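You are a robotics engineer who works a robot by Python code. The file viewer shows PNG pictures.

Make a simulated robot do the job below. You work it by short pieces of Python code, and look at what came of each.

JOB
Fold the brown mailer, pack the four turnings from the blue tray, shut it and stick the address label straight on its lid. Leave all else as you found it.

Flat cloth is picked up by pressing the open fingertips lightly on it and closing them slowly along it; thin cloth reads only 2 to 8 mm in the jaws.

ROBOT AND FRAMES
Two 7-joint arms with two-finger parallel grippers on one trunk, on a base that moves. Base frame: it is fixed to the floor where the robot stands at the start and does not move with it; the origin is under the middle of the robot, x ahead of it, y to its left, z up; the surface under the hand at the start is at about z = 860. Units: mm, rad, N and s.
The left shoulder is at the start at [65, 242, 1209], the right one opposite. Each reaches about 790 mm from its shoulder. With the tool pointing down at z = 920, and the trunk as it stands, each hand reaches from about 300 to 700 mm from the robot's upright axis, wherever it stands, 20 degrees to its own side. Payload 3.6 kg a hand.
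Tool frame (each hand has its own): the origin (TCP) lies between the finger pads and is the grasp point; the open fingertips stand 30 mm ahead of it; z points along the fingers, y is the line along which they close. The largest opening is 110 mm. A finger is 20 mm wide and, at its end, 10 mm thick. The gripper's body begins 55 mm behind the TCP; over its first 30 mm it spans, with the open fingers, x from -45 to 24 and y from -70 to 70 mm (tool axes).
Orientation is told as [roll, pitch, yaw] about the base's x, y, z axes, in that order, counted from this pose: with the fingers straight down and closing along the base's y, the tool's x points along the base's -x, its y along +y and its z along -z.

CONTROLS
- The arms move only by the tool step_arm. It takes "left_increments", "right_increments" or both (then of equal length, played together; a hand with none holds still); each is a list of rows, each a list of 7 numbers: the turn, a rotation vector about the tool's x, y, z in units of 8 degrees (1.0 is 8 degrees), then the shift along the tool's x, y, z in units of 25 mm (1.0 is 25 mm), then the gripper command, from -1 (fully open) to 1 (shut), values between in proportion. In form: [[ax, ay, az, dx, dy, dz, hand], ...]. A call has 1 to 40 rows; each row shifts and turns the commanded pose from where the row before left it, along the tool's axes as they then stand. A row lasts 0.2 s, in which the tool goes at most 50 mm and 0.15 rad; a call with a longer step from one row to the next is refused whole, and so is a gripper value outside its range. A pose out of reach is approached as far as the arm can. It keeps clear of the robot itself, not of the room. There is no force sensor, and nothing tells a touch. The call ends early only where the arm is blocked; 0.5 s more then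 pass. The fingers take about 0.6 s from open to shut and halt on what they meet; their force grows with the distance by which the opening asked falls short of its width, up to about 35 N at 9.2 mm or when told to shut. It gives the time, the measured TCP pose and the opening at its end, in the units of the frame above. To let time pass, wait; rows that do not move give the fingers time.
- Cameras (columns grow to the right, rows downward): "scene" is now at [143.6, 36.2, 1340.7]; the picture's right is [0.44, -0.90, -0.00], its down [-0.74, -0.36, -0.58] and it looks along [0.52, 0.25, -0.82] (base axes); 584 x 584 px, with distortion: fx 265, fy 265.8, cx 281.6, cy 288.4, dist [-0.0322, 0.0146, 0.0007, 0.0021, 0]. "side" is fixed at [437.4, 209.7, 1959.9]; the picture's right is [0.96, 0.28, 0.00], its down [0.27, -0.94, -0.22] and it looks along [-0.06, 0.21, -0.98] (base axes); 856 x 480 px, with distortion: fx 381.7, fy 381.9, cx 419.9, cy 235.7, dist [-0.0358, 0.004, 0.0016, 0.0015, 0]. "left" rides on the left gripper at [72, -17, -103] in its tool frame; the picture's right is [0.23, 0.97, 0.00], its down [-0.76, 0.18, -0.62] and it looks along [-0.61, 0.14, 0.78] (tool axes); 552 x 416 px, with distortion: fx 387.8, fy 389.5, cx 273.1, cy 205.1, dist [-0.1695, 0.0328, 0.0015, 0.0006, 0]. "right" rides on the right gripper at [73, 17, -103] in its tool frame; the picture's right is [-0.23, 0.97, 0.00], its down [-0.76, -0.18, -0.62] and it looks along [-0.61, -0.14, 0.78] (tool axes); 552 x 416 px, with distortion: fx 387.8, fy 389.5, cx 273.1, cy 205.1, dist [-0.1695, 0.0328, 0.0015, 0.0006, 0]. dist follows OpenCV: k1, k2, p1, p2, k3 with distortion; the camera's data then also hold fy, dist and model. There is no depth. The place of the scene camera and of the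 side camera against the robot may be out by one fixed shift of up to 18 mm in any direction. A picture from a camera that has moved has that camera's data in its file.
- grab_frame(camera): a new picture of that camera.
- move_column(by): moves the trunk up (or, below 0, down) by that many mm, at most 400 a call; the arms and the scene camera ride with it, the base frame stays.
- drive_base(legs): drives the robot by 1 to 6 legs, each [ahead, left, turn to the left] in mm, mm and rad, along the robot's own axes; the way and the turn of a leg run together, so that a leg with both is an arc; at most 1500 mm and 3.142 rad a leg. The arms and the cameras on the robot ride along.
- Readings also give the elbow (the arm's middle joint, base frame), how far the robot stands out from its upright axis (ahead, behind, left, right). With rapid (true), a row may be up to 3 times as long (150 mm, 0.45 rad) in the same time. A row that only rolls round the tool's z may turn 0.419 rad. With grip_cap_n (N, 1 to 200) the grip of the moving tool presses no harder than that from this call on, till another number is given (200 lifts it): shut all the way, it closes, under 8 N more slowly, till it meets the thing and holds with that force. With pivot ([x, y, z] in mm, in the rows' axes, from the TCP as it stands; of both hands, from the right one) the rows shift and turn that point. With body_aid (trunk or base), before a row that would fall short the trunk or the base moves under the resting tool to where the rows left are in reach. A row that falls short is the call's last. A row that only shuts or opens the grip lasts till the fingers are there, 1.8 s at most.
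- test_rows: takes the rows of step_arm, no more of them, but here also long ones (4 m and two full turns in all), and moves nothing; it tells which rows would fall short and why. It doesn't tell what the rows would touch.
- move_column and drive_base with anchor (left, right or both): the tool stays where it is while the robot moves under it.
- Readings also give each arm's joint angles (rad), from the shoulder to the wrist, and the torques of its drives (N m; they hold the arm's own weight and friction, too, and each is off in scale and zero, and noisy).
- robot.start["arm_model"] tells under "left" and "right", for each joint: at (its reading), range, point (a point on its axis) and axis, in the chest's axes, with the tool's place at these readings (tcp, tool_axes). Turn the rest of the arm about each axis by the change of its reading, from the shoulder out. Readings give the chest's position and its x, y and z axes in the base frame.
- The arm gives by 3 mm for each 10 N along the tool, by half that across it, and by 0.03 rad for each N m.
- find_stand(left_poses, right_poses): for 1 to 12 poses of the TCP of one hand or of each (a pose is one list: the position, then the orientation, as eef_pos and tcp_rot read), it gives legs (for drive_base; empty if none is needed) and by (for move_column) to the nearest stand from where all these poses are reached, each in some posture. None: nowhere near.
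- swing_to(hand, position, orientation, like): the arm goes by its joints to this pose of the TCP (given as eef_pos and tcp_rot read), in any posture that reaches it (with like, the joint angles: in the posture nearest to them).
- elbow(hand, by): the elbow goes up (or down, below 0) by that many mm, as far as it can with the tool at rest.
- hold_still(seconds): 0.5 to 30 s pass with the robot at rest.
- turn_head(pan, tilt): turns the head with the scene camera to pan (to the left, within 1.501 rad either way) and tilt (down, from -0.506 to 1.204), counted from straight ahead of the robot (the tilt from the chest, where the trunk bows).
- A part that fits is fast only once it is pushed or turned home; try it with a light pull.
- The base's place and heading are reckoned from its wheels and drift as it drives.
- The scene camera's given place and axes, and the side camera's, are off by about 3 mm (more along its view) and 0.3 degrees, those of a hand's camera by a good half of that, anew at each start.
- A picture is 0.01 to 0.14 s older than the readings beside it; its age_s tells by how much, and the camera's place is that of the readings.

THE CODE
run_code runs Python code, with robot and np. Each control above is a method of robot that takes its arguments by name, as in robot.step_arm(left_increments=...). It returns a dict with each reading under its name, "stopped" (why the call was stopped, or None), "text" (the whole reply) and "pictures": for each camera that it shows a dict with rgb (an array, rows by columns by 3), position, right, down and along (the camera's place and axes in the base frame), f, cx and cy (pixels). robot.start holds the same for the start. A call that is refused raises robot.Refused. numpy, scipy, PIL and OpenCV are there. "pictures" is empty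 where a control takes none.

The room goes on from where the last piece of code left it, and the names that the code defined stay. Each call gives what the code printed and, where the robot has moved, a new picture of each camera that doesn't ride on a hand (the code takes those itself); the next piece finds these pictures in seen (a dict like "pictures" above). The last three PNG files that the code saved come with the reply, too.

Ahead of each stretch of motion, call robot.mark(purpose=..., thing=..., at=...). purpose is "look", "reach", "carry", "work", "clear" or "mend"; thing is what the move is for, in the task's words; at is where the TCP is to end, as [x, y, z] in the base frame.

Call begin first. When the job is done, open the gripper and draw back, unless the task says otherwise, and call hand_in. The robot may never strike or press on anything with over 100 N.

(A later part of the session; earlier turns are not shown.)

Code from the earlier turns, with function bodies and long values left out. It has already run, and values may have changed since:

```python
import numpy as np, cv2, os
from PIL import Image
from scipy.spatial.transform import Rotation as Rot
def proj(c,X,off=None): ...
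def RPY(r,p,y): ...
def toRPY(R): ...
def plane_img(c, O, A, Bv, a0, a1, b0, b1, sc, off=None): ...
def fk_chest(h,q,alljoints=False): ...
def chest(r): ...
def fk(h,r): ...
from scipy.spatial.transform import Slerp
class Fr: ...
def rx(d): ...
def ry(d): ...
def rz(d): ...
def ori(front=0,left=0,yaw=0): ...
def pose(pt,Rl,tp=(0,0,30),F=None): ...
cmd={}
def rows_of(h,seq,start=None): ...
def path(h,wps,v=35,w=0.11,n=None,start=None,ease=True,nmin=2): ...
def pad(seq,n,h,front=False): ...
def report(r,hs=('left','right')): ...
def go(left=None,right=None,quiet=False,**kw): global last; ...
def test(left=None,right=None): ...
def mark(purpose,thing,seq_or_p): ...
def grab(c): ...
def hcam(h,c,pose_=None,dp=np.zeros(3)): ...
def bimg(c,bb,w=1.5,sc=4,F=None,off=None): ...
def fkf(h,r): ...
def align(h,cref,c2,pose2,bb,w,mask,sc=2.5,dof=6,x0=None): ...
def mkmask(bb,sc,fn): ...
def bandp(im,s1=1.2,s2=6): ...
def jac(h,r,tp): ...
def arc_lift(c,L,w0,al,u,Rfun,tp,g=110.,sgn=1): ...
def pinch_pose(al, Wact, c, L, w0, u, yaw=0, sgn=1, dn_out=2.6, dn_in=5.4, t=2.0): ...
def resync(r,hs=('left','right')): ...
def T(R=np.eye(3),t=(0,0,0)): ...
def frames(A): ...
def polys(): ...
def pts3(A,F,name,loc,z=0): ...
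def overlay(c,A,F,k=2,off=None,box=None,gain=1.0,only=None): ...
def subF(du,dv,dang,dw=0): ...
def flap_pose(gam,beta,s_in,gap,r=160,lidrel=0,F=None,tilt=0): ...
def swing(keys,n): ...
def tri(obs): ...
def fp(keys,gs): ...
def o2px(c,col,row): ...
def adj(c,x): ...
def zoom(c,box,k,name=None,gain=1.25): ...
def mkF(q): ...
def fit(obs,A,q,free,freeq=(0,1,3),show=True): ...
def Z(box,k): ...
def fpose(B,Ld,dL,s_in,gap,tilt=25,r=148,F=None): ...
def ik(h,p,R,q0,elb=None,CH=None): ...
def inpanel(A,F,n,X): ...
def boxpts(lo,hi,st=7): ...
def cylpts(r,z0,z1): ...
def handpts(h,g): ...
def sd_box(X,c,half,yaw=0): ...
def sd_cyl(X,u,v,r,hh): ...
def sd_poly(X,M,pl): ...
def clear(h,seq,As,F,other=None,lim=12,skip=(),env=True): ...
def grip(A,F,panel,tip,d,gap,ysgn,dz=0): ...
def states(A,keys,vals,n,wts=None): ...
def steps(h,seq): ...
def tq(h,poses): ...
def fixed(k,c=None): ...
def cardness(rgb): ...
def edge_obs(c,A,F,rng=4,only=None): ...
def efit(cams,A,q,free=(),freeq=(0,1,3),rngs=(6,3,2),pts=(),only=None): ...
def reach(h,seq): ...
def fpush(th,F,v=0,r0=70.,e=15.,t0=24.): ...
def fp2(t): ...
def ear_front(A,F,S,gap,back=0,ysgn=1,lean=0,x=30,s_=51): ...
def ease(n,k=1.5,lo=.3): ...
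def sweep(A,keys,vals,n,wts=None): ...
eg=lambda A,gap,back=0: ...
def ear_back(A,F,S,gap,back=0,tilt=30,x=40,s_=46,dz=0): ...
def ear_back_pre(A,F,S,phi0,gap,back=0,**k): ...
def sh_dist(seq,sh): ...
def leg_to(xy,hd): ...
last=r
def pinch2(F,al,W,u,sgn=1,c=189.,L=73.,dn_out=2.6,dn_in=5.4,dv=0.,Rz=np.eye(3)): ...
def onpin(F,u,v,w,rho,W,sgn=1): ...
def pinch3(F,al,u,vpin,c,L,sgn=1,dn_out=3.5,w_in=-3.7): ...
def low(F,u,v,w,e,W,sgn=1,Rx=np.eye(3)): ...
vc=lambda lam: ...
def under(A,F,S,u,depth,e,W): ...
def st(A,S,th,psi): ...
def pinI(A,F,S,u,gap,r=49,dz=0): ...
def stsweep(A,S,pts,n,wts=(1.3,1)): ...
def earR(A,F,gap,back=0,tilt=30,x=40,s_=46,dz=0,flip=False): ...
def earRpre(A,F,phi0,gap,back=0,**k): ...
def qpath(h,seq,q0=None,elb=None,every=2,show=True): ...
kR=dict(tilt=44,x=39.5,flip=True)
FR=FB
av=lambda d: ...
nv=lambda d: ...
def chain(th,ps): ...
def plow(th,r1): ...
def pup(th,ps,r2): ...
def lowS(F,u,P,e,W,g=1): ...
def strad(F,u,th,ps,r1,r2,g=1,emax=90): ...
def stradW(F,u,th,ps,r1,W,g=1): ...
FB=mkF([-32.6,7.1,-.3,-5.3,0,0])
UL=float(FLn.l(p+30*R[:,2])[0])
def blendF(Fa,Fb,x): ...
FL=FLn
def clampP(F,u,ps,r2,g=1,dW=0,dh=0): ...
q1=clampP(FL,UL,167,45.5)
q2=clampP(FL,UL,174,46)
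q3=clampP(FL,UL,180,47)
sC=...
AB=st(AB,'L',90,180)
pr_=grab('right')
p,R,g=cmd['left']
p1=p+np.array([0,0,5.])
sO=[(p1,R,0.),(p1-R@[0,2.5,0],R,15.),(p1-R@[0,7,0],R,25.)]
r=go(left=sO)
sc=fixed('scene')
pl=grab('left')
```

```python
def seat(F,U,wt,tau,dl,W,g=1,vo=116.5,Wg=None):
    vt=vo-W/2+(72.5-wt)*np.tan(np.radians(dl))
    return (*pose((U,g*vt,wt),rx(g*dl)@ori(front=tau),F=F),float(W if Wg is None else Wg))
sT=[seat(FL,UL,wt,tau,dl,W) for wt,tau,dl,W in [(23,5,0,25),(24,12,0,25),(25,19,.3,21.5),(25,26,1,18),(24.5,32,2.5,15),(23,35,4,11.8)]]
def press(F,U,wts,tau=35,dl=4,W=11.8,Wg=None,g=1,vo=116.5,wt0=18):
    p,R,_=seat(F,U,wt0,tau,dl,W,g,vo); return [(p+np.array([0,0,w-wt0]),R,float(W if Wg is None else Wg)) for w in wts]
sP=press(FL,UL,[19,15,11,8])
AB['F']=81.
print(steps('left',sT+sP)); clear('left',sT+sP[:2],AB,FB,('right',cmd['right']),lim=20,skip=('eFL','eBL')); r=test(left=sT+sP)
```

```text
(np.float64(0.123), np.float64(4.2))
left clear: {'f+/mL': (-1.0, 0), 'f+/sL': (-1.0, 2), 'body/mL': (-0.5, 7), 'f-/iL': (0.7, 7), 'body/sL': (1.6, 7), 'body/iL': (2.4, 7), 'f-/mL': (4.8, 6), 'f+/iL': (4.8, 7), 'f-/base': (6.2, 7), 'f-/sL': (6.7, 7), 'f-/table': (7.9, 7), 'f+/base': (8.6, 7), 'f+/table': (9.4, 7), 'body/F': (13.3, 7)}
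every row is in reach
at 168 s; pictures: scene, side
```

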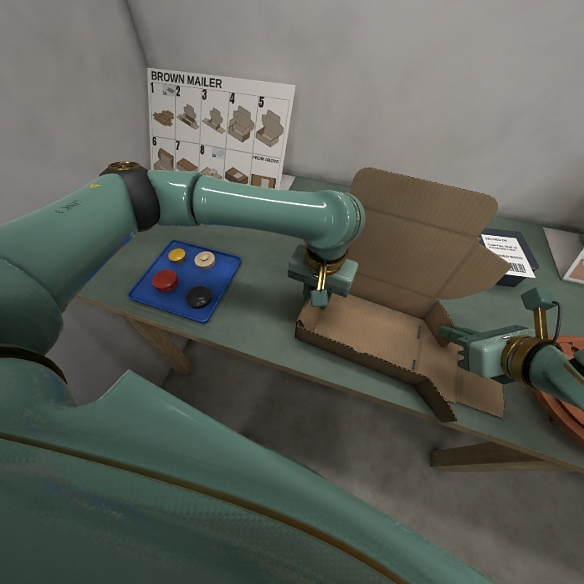

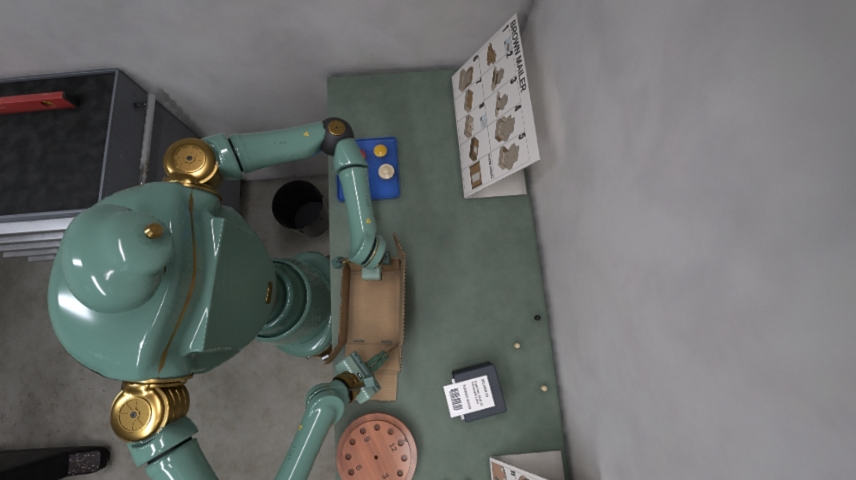

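```python
sT=[seat(FL,UL,wt,tau,dl,W,vo=vo) for wt,tau,dl,W,vo in [(23,5,0,25,118.3),(24,12,0,25,117.8),(25,19,.3,21.5,117.3),(25,26,1,18,117),(24.5,32,2.5,15,116.8),(23,35,4,11.8,116.6)]]
sP=press(FL,UL,[19,15,11],vo=116.6)
mark('mend','left inner wall of the mailer',sP)
r=go(left=sT+sP); report(r,('right',))
sc=fixed('scene'); pl=grab('left')
zoom(pl,(160,0,400,260),4,'a.png',gain=1.7)
zoom(sc,(265,250,385,370),8,'b.png',gain=1.6);
```

```text
t 170.6 rows 9
left cmd tip [-17.  120.4  10.7] | eef-cmd [ 0.7 -0.3  7.5] fk-cmd [1.8 0.8 8.1] rot [-0.7  0.  -0. ] open 12.6 q [1.271, 0.55, -1.691, 2.21, 1.159, -2.042, 2.374] elbow [-103.  404.  226.]
right cmd tip [  -6.8 -135.1   41.7] | eef-cmd [-1.2  0.4 -0.4] fk-cmd [ 0.5  1.1 -0.6] rot [0.1 0.4 0.3] open 2.1 q [1.632, 0.993, -2.037, 2.183, -2.789, 0.7, 0.876] elbow [-265. -451.  320.]
at 171 s; pictures: scene, side, a.png, b.png
```

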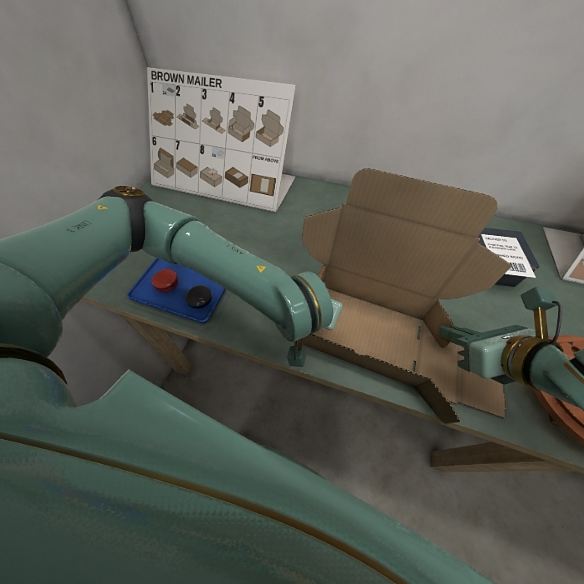

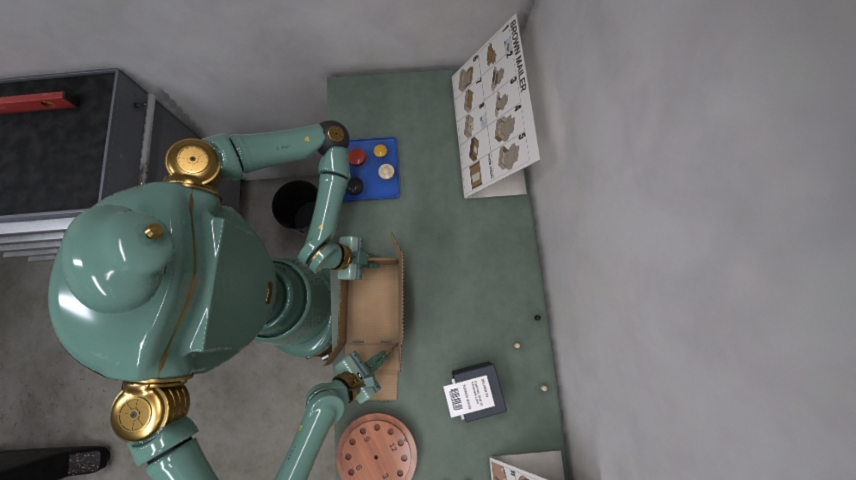

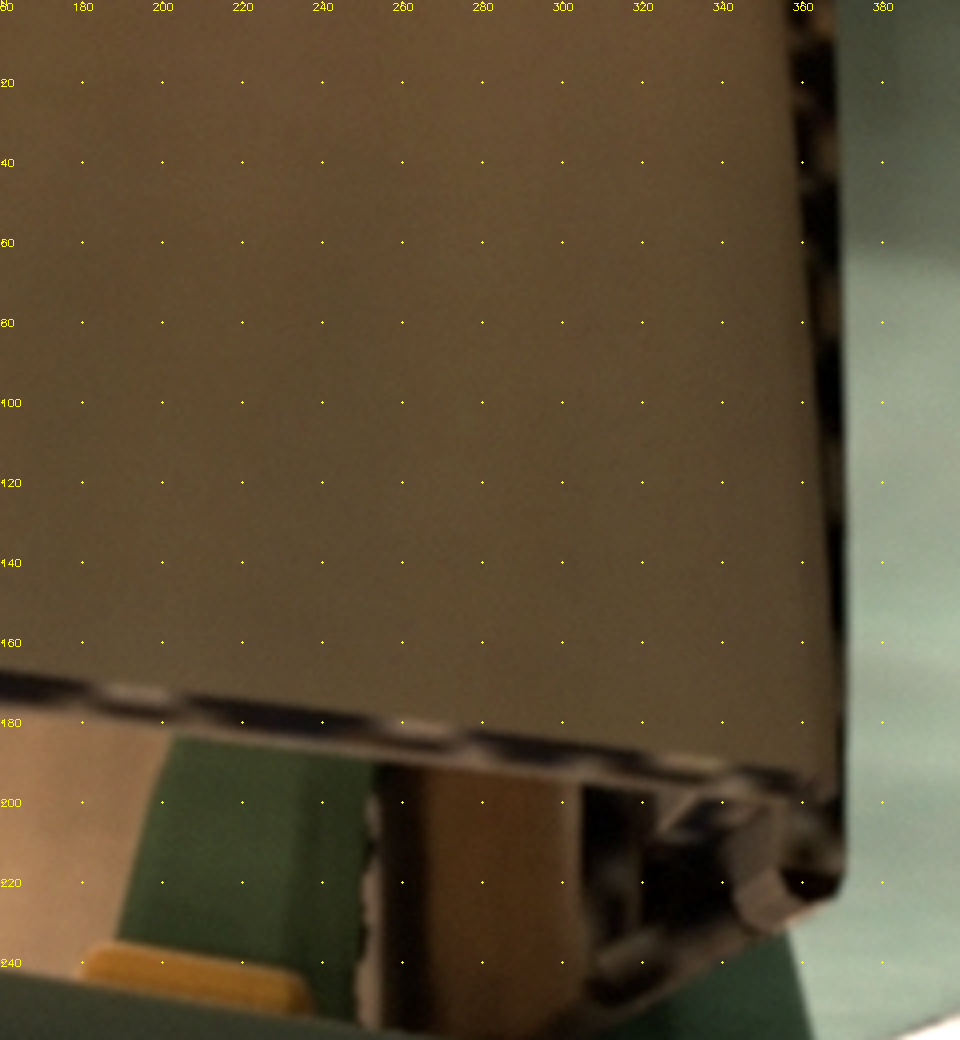

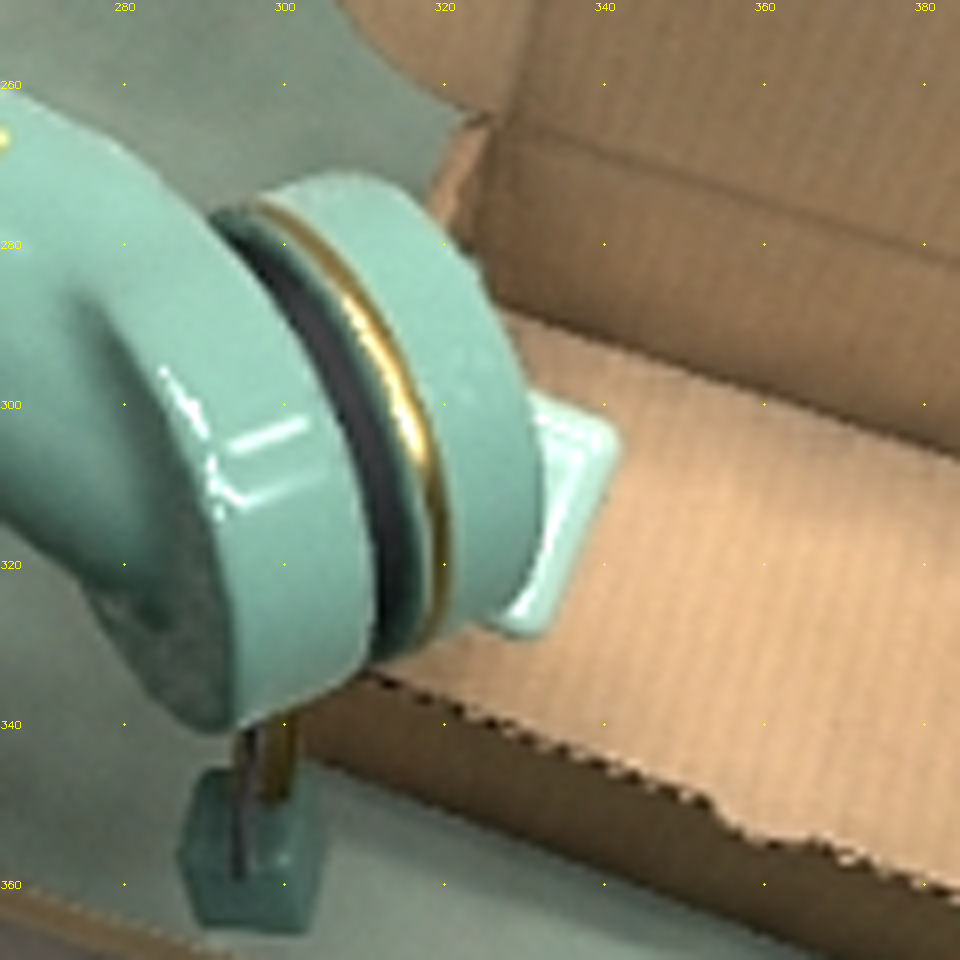

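```python
pe=np.array(last['left_eef_pos']); Re=RPY(*last['left_tcp_rot']); pf,Rf=fk('left',last)
hl=hcam('left',pl,((pe+pf)/2,Rot.from_matrix([Re,Rf]).mean().as_matrix()))
print(FB.l(hl['position']))
A=dict(AB,sL=90.,mL=56.,iL=124.,F=81.,eFL=90.,eBL=90.)
Image.fromarray(overlay(hl,A,FB,2,gain=2.0,only=('F','sL','mL','iL','eFL'))).save('a.png')
zoom(pl,(260,170,390,280),8,'b.png',gain=3.0)
sd=fixed('side'); A1,F1_=efit([sd,sc],dict(A,B=87.5,Ld=-2),FB.q,free=('F','Ld','eFR'),only=('F','eFR','sR','iR','Ld','Tk','dR','dL'))
Image.fromarray(overlay(sd,A1,F1_,5,box=(300,200,480,420),gain=1.2)).save('c.png')
```

```text
[-126.52   95.11   84.45]
{'F': 80.6, 'Ld': -3.2, 'eFR': -37.1} frame [-34.6   6.9  -0.3  -4.5   0.    0. ] n [186, 90] med 0.56
at 171 s; pictures: a.png, b.png, c.png
```

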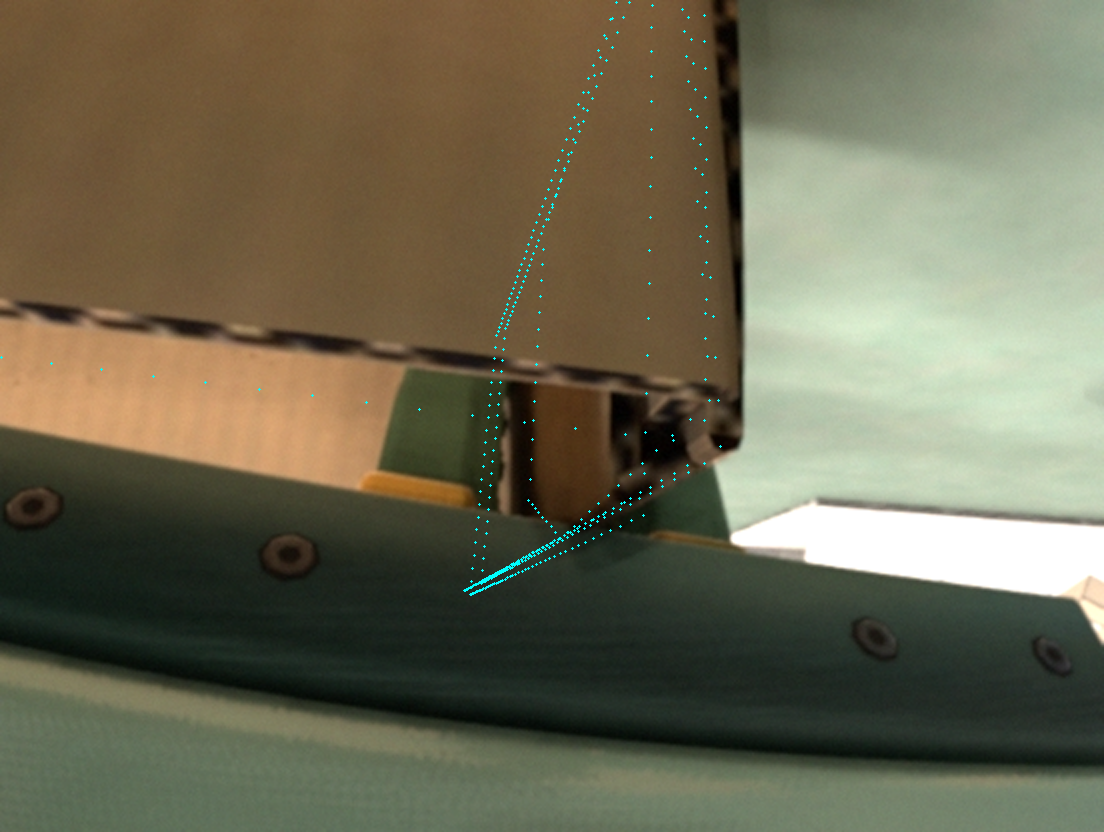

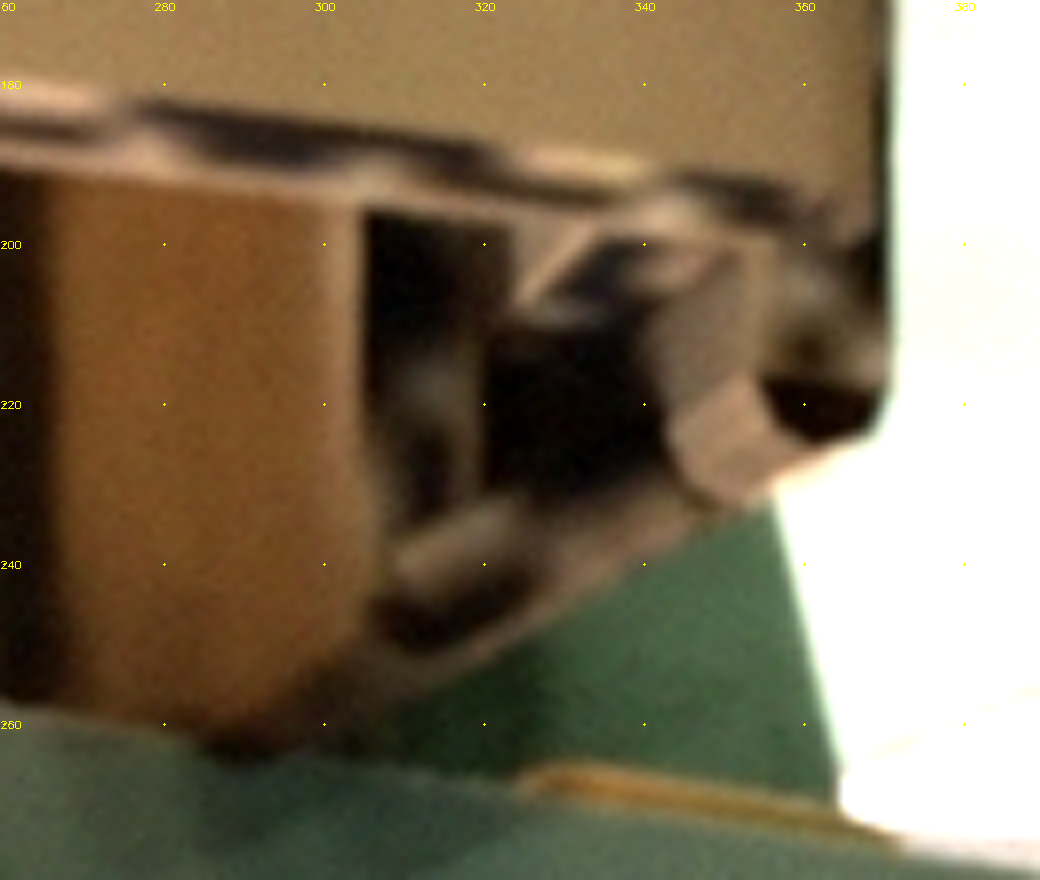

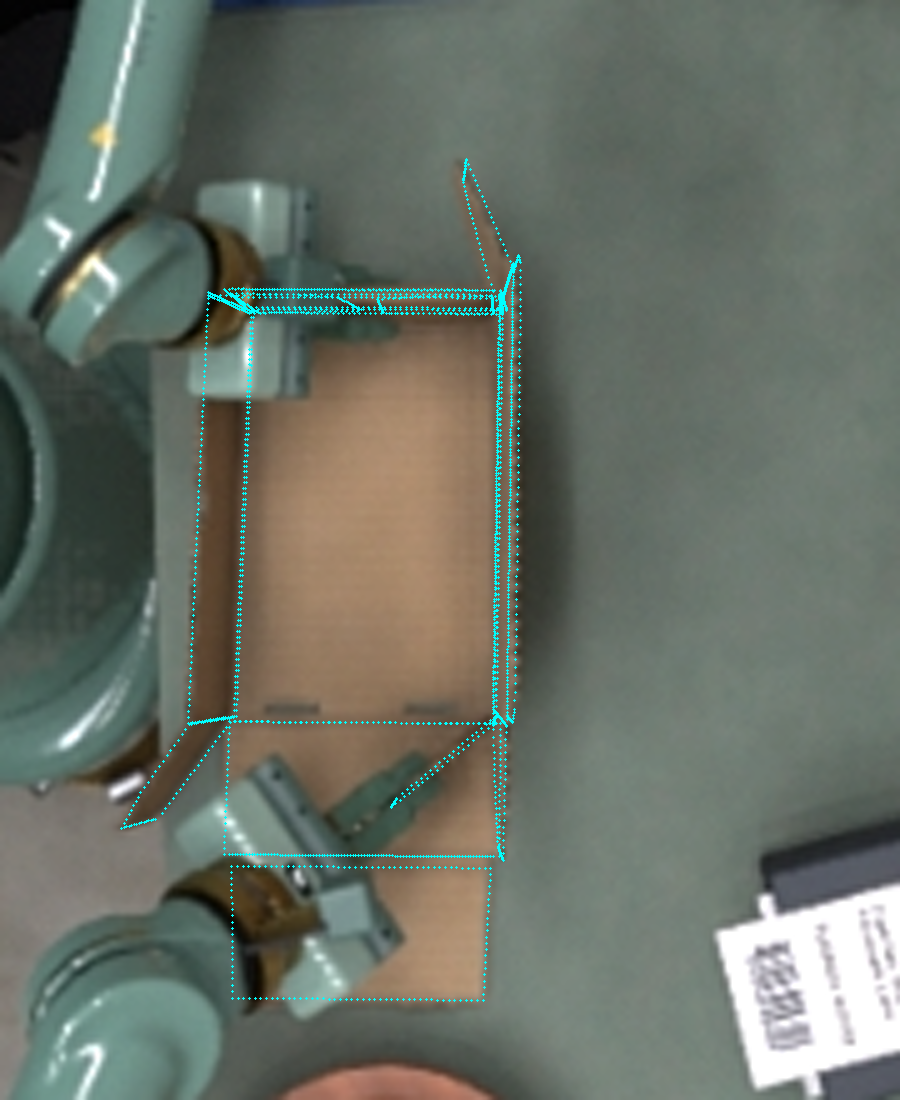

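```python
FB=mkF([-34.4,6.9,-.3,-4.6,0,0])
def section(c,F,u,v0,v1,w0,w1,sc=30,gain=3.):
    vv,ww=np.meshgrid(np.arange(v1,v0,-1/sc),np.arange(w1,w0,-1/sc))
    uv=proj(c,F.w(np.c_[np.full(vv.size,u),vv.ravel(),ww.ravel()])).reshape(*vv.shape,2).astype(np.float32)
    im=np.clip(cv2.remap(c['rgb'],uv[...,0],uv[...,1],cv2.INTER_CUBIC)*gain,0,255).astype(np.uint8)
    for v in range(int(np.ceil(v0)),int(v1)+1):
        for w in range(int(np.ceil(w0)),int(w1)+1): cv2.circle(im,(int((v1-v)*sc),int((w1-w)*sc)),1,(0,255,255),-1)
        if v%2==0: cv2.putText(im,str(v),(int((v1-v)*sc)-12,12),0,.4,(0,255,255),1)
    for w in range(int(np.ceil(w0)),int(w1)+1): cv2.putText(im,str(w),(0,int((w1-w)*sc)+4),0,.4,(0,255,255),1)
    return im
print(FB.l(hl['position']))
Image.fromarray(np.hstack([section(hl,FB,u,102,121,62,80) for u in (-71,-75.5)])).save('a.png')
```

```text
[-123.57   96.99   84.45]
at 171 s; pictures: a.png
```

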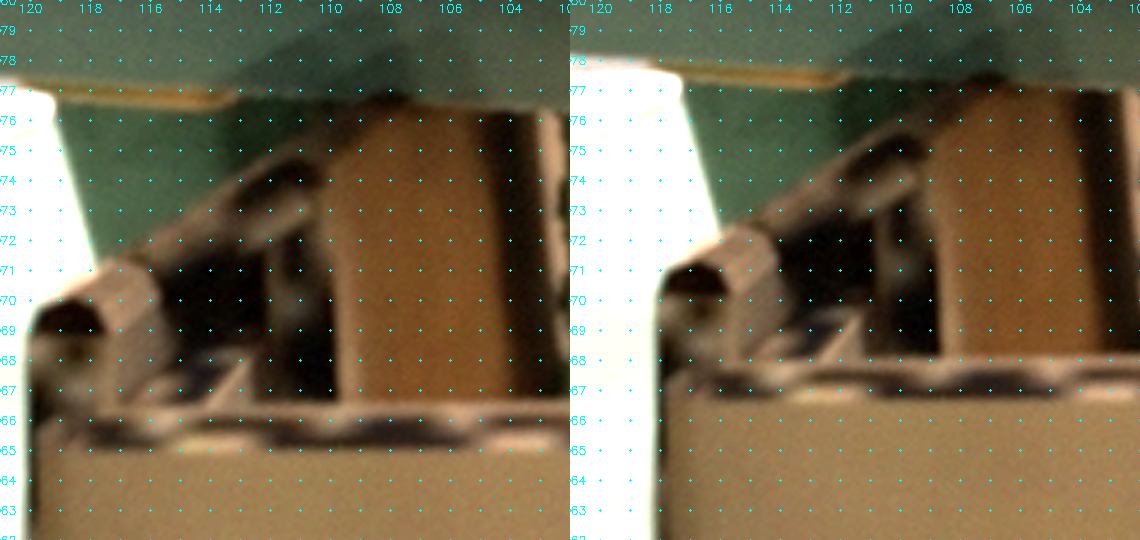

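```python
p,R,g=cmd['left']; sq=[(p,R,0.)]
mark('work','left inner wall of the mailer',sq)
r=go(left=sq,grip_cap_n=200); report(r,('right',))
pl0=pl; pl=grab('left')
def hnow(h,pic,r=None):
    r=r or last; pe=np.array(r[h+'_eef_pos']); Re=RPY(*r[h+'_tcp_rot']); pf,Rf=fk(h,r)
    return hcam(h,pic,((pe+pf)/2,Rot.from_matrix([Re,Rf]).mean().as_matrix()))
hl=hnow('left',pl); print(FB.l(hl['position']))
Image.fromarray(np.hstack([section(hl,FB,u,102,121,62,80) for u in (-71,-75.5)])).save('a.png')
```

```text
t 171.4 rows 1
left cmd tip [-17.  120.4  10.7] | eef-cmd [0.5 0.1 7.2] fk-cmd [1.4 1.  7.5] rot [-2.2  0.6  0.5] open 9.2 q [1.265, 0.56, -1.682, 2.213, 1.148, -2.016, 2.374] elbow [-102.  409.  223.]
right cmd tip [  -6.8 -135.1   41.7] | eef-cmd [-1.3  0.3 -0.4] fk-cmd [-0.1  1.4 -1.1] rot [0.1 0.3 0.2] open 2.1 q [1.628, 0.995, -2.035, 2.185, -2.796, 0.702, 0.88] elbow [-265. -450.  319.]
[-123.37   97.2    85.3 ]
at 171 s; pictures: scene, side, a.png
```

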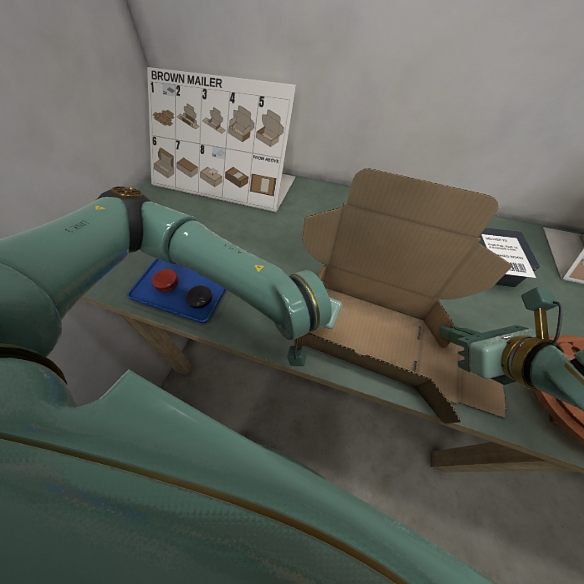

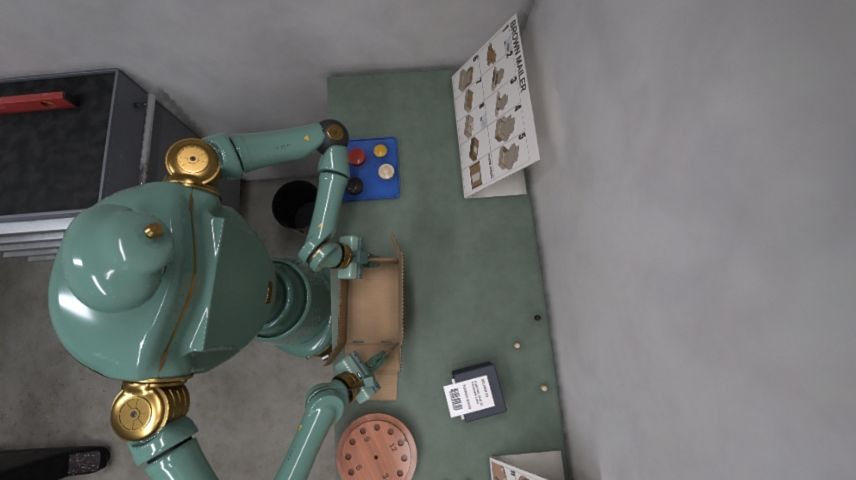

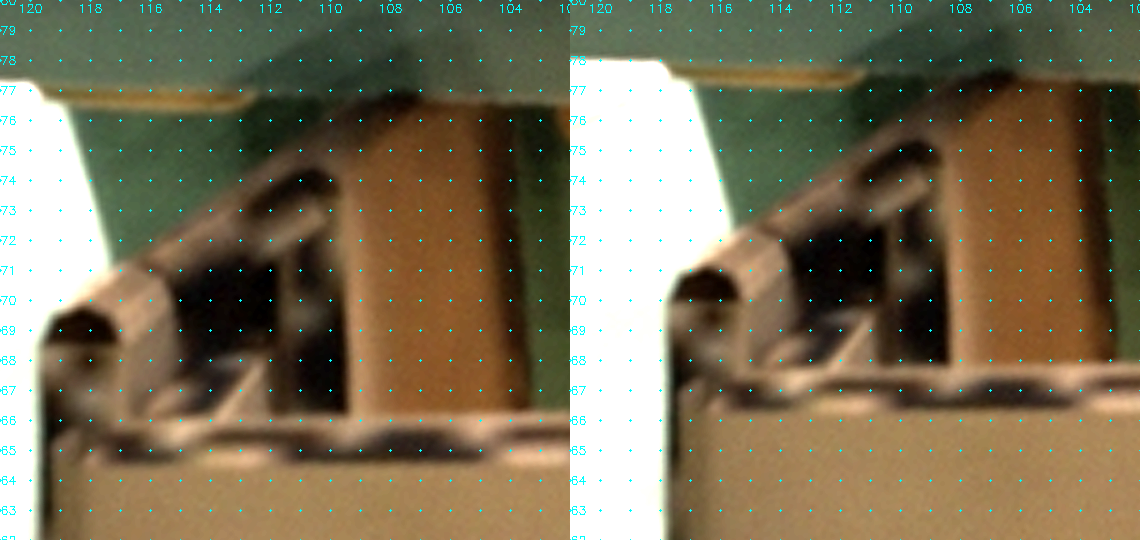

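```python
sd0=fixed('side'); sc0=fixed('scene')
p,R,g=cmd['right']; mark('clear','right back ear of the mailer',p)
r=go(right=[(p,R,24.)]); report(r,('left',))
sd=fixed('side'); sc=fixed('scene'); pr_=grab('right')
A=dict(AB,sL=90.,mL=60.,iL=120.,F=81.,eFL=90.,eBL=90.,B=87.5,Ld=-3.,eBR=51.,eFR=-37.)
for c in (sd0,sc0,sd,sc): efit([c],A,FB.q,free=('Ld',),freeq=(),only=('Ld','Tk','dR','dL'))
Image.fromarray(np.hstack([zoom(c,(300,150,520,430),3,gain=1.3) for c in (sc0,sc)])).save('a.png')
zoom(pr_,(0,0,552,416),2,'b.png',gain=1.3);
```

```text
t 172.1 rows 1
right cmd tip [  -6.8 -135.1   41.7] | eef-cmd [-1.  -0.2 -0.2] fk-cmd [ 0.8 -0.  -0.4] rot [0.1 0.3 0.2] open 24.2 q [1.63, 0.997, -2.035, 2.183, -2.793, 0.7, 0.878] elbow [-265. -450.  319.]
left cmd tip [-17.  120.4  10.7] | eef-cmd [0.5 0.  7.2] fk-cmd [0.6 1.  7.2] rot [-2.3  0.6  0.6] open 8.9 q [1.264, 0.562, -1.682, 2.215, 1.147, -2.012, 2.372] elbow [-100.  409.  226.]
{'Ld': -3.5} frame [-34.4   6.9  -0.3  -4.6   0.    0. ] n [117] med 0.67
{'Ld': -1.9} frame [-34.4   6.9  -0.3  -4.6   0.    0. ] n [77] med 0.27
{'Ld': -3.5} frame [-34.4   6.9  -0.3  -4.6   0.    0. ] n [118] med 0.66
{'Ld': -1.9} frame [-34.4   6.9  -0.3  -4.6   0.    0. ] n [77] med 0.24
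at 172 s; pictures: scene, side, a.png, b.png
```

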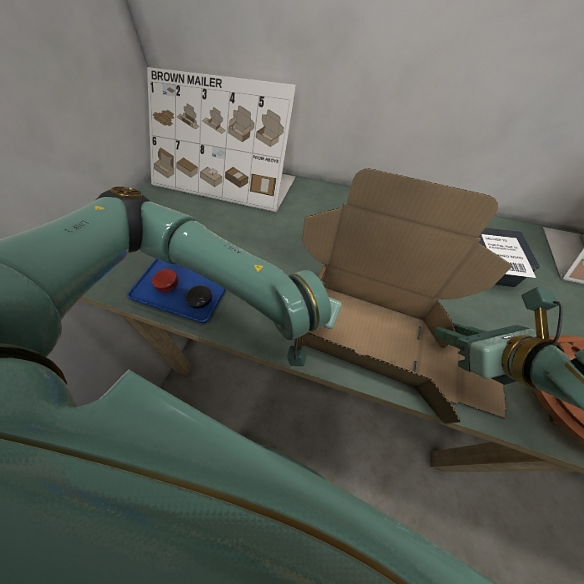

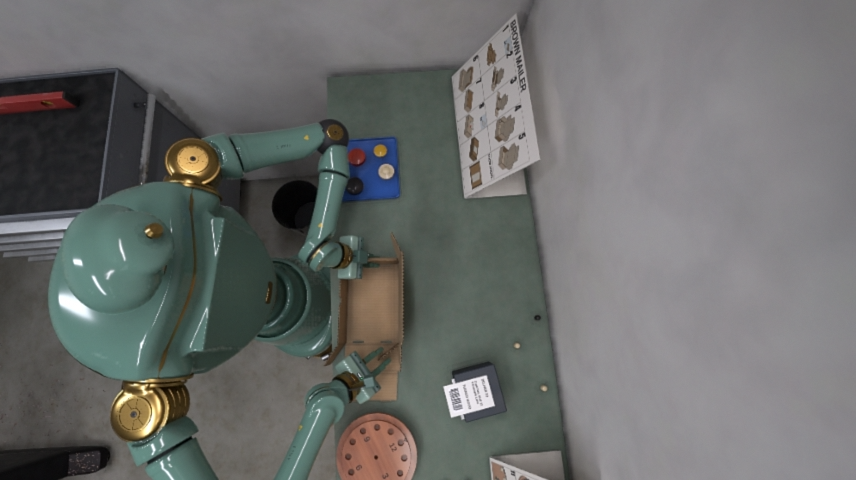

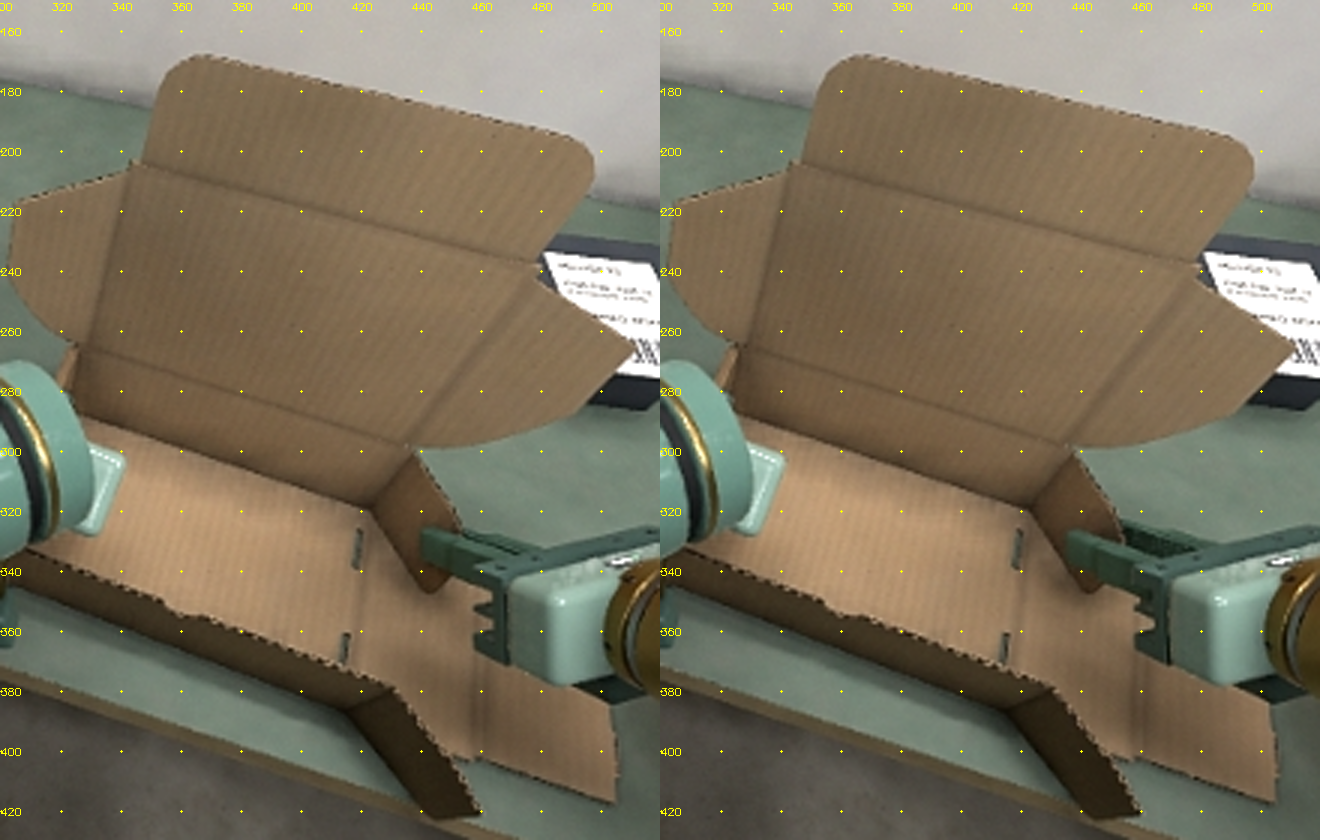

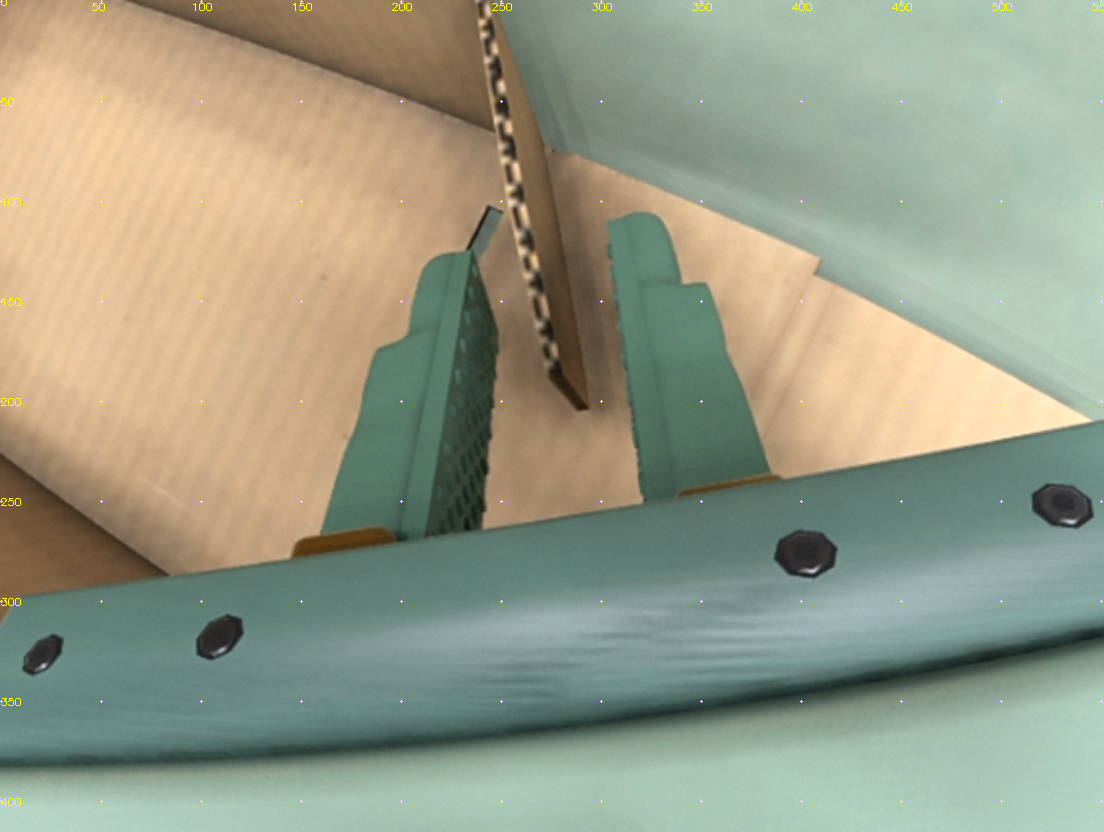

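```python
AB=dict(A)
def pinF(A,F,v,gap,lam=28,h=42,back=0,ysgn=1):
    d=np.array([-np.cos(np.radians(lam)),-np.sin(np.radians(lam))])
    return grip(A,F,'F',np.array([-h,v])+back*d,d,gap,ysgn)
VF=-38
b1=earR(AB,FR,24,30,**kR); p,R,g=cmd['right']; b1=(p-32*R[:,2],R,24.)
f1=pinF(AB,FB,VF,28,back=52); f2=pinF(AB,FB,VF,28,back=25); f3=pinF(AB,FB,VF,28)
Rm=Slerp([0,1],Rot.from_matrix([R,f1[1]])); print(np.degrees(Rot.from_matrix(R.T@f1[1]).as_rotvec()).round(0))
m1=(*pose((-22,-125,88),FB.R.T@Rm(.5).as_matrix(),F=FB),28.)
sR=path('right',[b1,m1,f1,f2,f3],v=28,w=.12)
print(len(sR),steps('right',sR)); clear('right',sR,AB,FB,('left',cmd['left']),lim=25); reach('right',sR)
sW=[pinF(dict(AB,F=f),FB,VF,0) for f in (81,84,88,91)]
clear('right',sW,AB,FB,('left',cmd['left']),lim=25,skip=('F',))
r=test(right=sR+sW)
```

```text
[ 23. -11. -49.]
14 (np.float64(0.105), np.float64(23.8))
right clear: {'f-/F': (7.4, 8), 'f+/eBR': (8.9, 0), 'f-/eBR': (12.3, 0), 'f+/F': (13.0, 13), 'f-/eFR': (17.2, 7), 'body/F': (23.6, 13)}
right wrist-shoulder 265 9 320 0
right clear: {}
every row is in reach
at 172 s; pictures: scene, side
```

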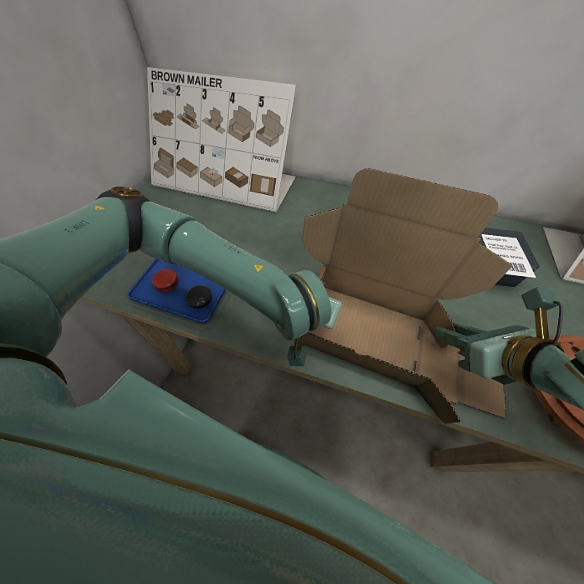

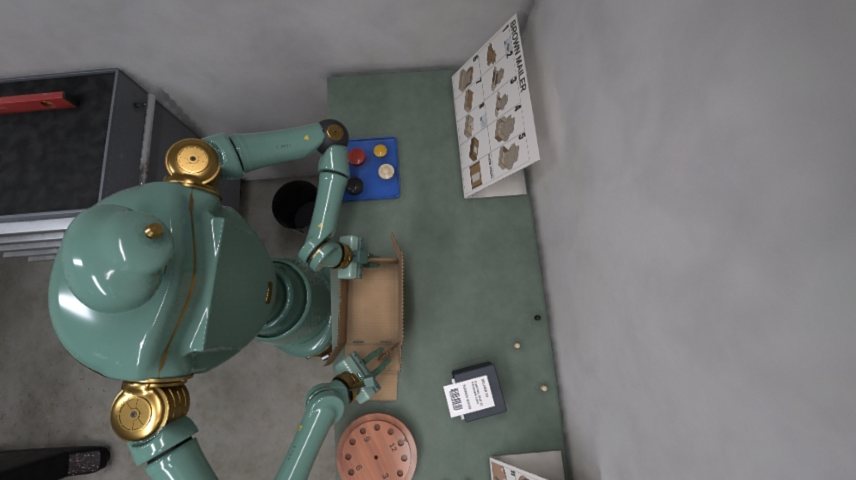

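```python
VF=-32; LAM=20
f1=pinF(AB,FB,VF,28,LAM,back=50); f2=pinF(AB,FB,VF,28,LAM,back=25); f3=pinF(AB,FB,VF,28,LAM)
Rm=Slerp([0,1],Rot.from_matrix([R,f1[1]])); m1=(*pose((-22,-115,92),FB.R.T@Rm(.5).as_matrix(),F=FB),28.)
sR=path('right',[b1,m1,f1,f2,f3],v=28,w=.12)
print(len(sR),steps('right',sR)); clear('right',sR,AB,FB,('left',cmd['left']),lim=25); reach('right',sR)
mark('reach','front wall of the mailer',sR)
r=go(right=sR); report(r,('left',))
pr_=grab('right'); hr=hcam('right',pr_)
Image.fromarray(overlay(hr,AB,FB,2,gain=1.3)).save('a.png')
sc=fixed('scene'); efit([sc],AB,FB.q,free=('Ld',),freeq=(),only=('Ld','Tk','dR','dL'));
```

```text
14 (np.float64(0.108), np.float64(24.6))
right clear: {'f+/eBR': (9.0, 0), 'f-/F': (9.6, 8), 'f-/eBR': (12.2, 0), 'f+/F': (13.0, 13), 'f-/eFR': (25.0, 7)}
right wrist-shoulder 269 9 320 0
t 175.9 rows 14
right cmd tip [-116.3  -18.6   42.2] | eef-cmd [ 0.7  2.4 -0.6] fk-cmd [-1.1  1.7 -1.8] rot [-0.   0.1  0.1] open 28.2 q [1.909, 0.497, -2.169, 2.292, -2.304, 0.909, 0.094] elbow [-157. -341.  388.]
left cmd tip [-17.  120.4  10.7] | eef-cmd [-0.4 -1.5  6.6] fk-cmd [-0.7 -0.1  6.7] rot [-2.4  0.6  0.6] open 8.9 q [1.269, 0.564, -1.679, 2.224, 1.154, -2.023, 2.379] elbow [-98. 410. 222.]
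{'Ld': -1.6} frame [-34.4   6.9  -0.3  -4.6   0.    0. ] n [74] med 0.25
at 176 s; pictures: scene, side, a.png
```

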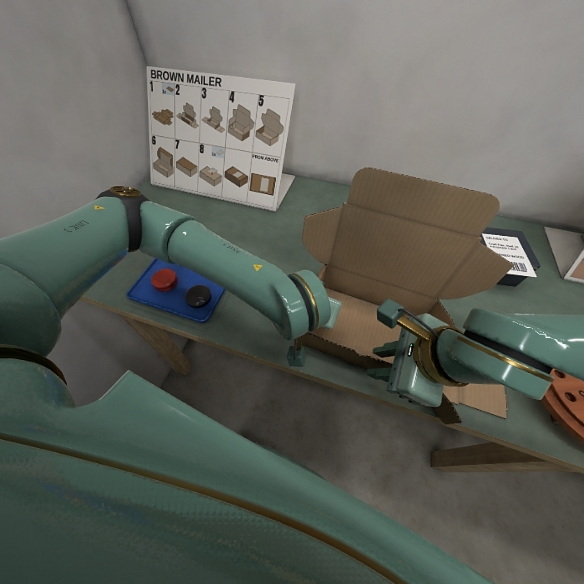

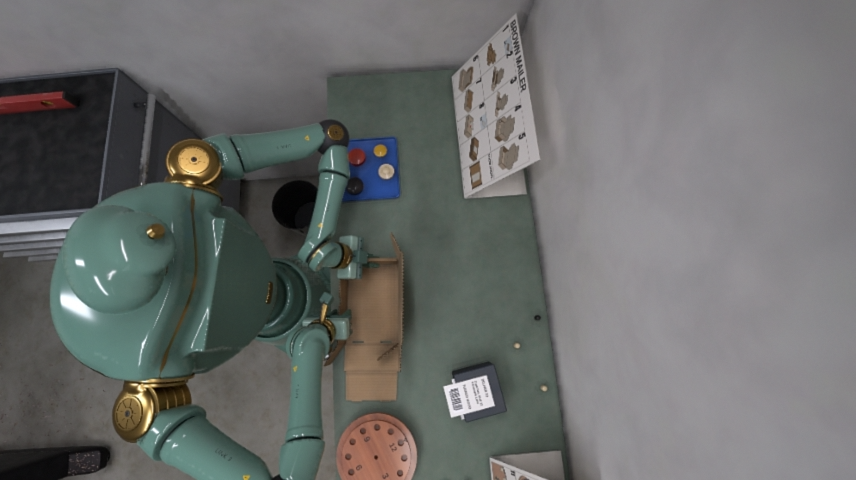

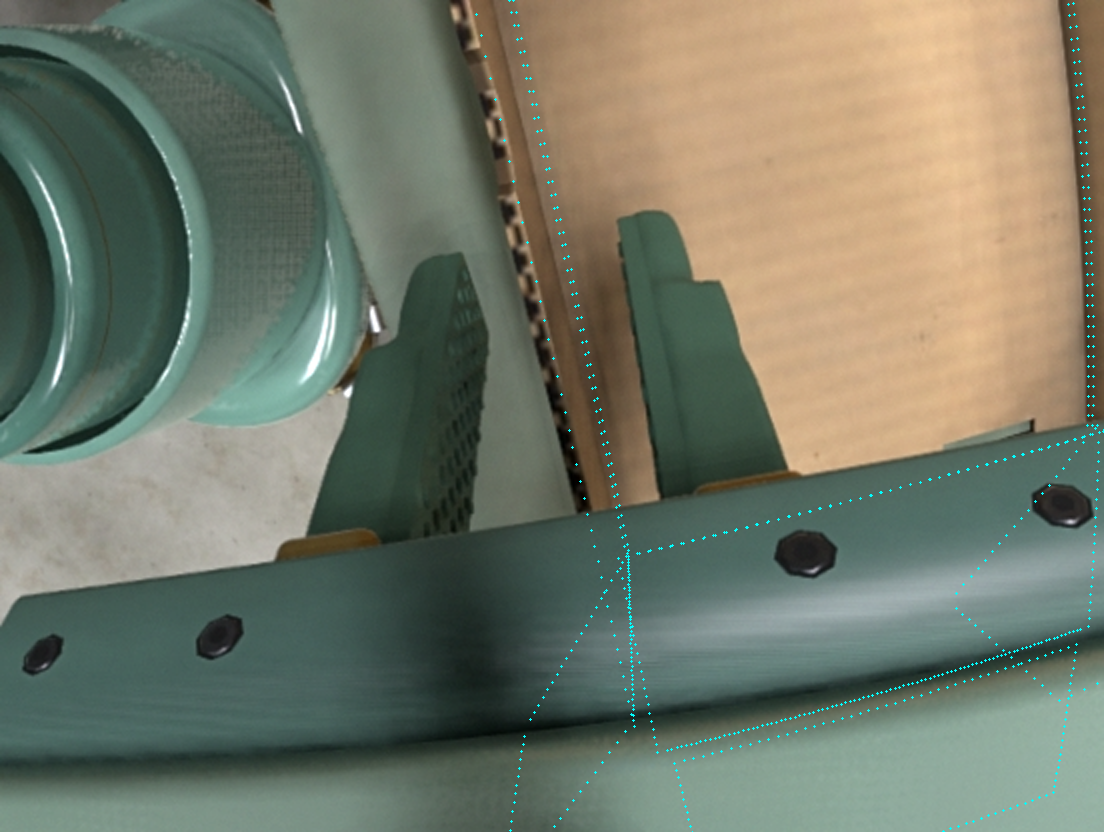

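```python
FRw=mkF(FB.q+np.r_[rz(FB.q[3])@[-1.7,0,0],0,0,0])
mark('work','front wall of the mailer',pinF(dict(AB,F=91),FRw,VF,0,LAM)[0])
r=go(right=[pinF(dict(AB,F=82.3),FRw,VF,14,LAM),pinF(dict(AB,F=82.3),FRw,VF,0,LAM),pinF(dict(AB,F=82.3),FRw,VF,0,LAM)],grip_cap_n=200)
pL,RL,_=cmd['left']; up_=np.array([0,0,1.])
sW=[pinF(dict(AB,F=f),FRw,VF,0,LAM) for f in (82.5,84.5,87.5,90,91)]
sL=[(pL+d*up_,RL,0.) for d in (3.5,4.5,4.5,4.5,3.5,1,-1.5,-2)]
if .8<r['right_gripper_width']<5:
    r=go(left=sL,right=sW)
    pl=grab('left'); hl=hnow('left',pl); print(FB.l(hl['position']))
    Image.fromarray(np.hstack([section(hl,FB,u,102,121,62,80) for u in (-71,-75.5)])).save('a.png')
```

```text
t 176.6 rows 3
right cmd tip [-117.   -18.6   42.3] | eef-cmd [-1.1  0.5 -1.2] fk-cmd [-1.3  1.  -1.2] rot [0.1 0.6 0.5] open 2.7 q [1.916, 0.501, -2.168, 2.274, -2.222, 0.883, 0.04] elbow [-156. -344.  394.]
t 178.3 rows 8
left cmd tip [-17.  120.4   8.7] | eef-cmd [0.9 0.7 8.7] fk-cmd [ 1.6 -0.4 10.1] rot [-2.   0.5  1.2] open 8.8 q [1.258, 0.555, -1.682, 2.201, 1.143, -2.018, 2.375] elbow [-98. 409. 226.]
right cmd tip [-110.7  -19.1   42.7] | eef-cmd [-0.2  0.8 -0.2] fk-cmd [-0.8  0.5 -0.9] rot [ 0.  -1.2  0.8] open 2.9 q [1.911, 0.494, -2.171, 2.154, -1.913, 0.82, -0.195] elbow [-158. -339.  395.]
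[-123.     95.56   84.99]
at 178 s; pictures: scene, side, a.png
```

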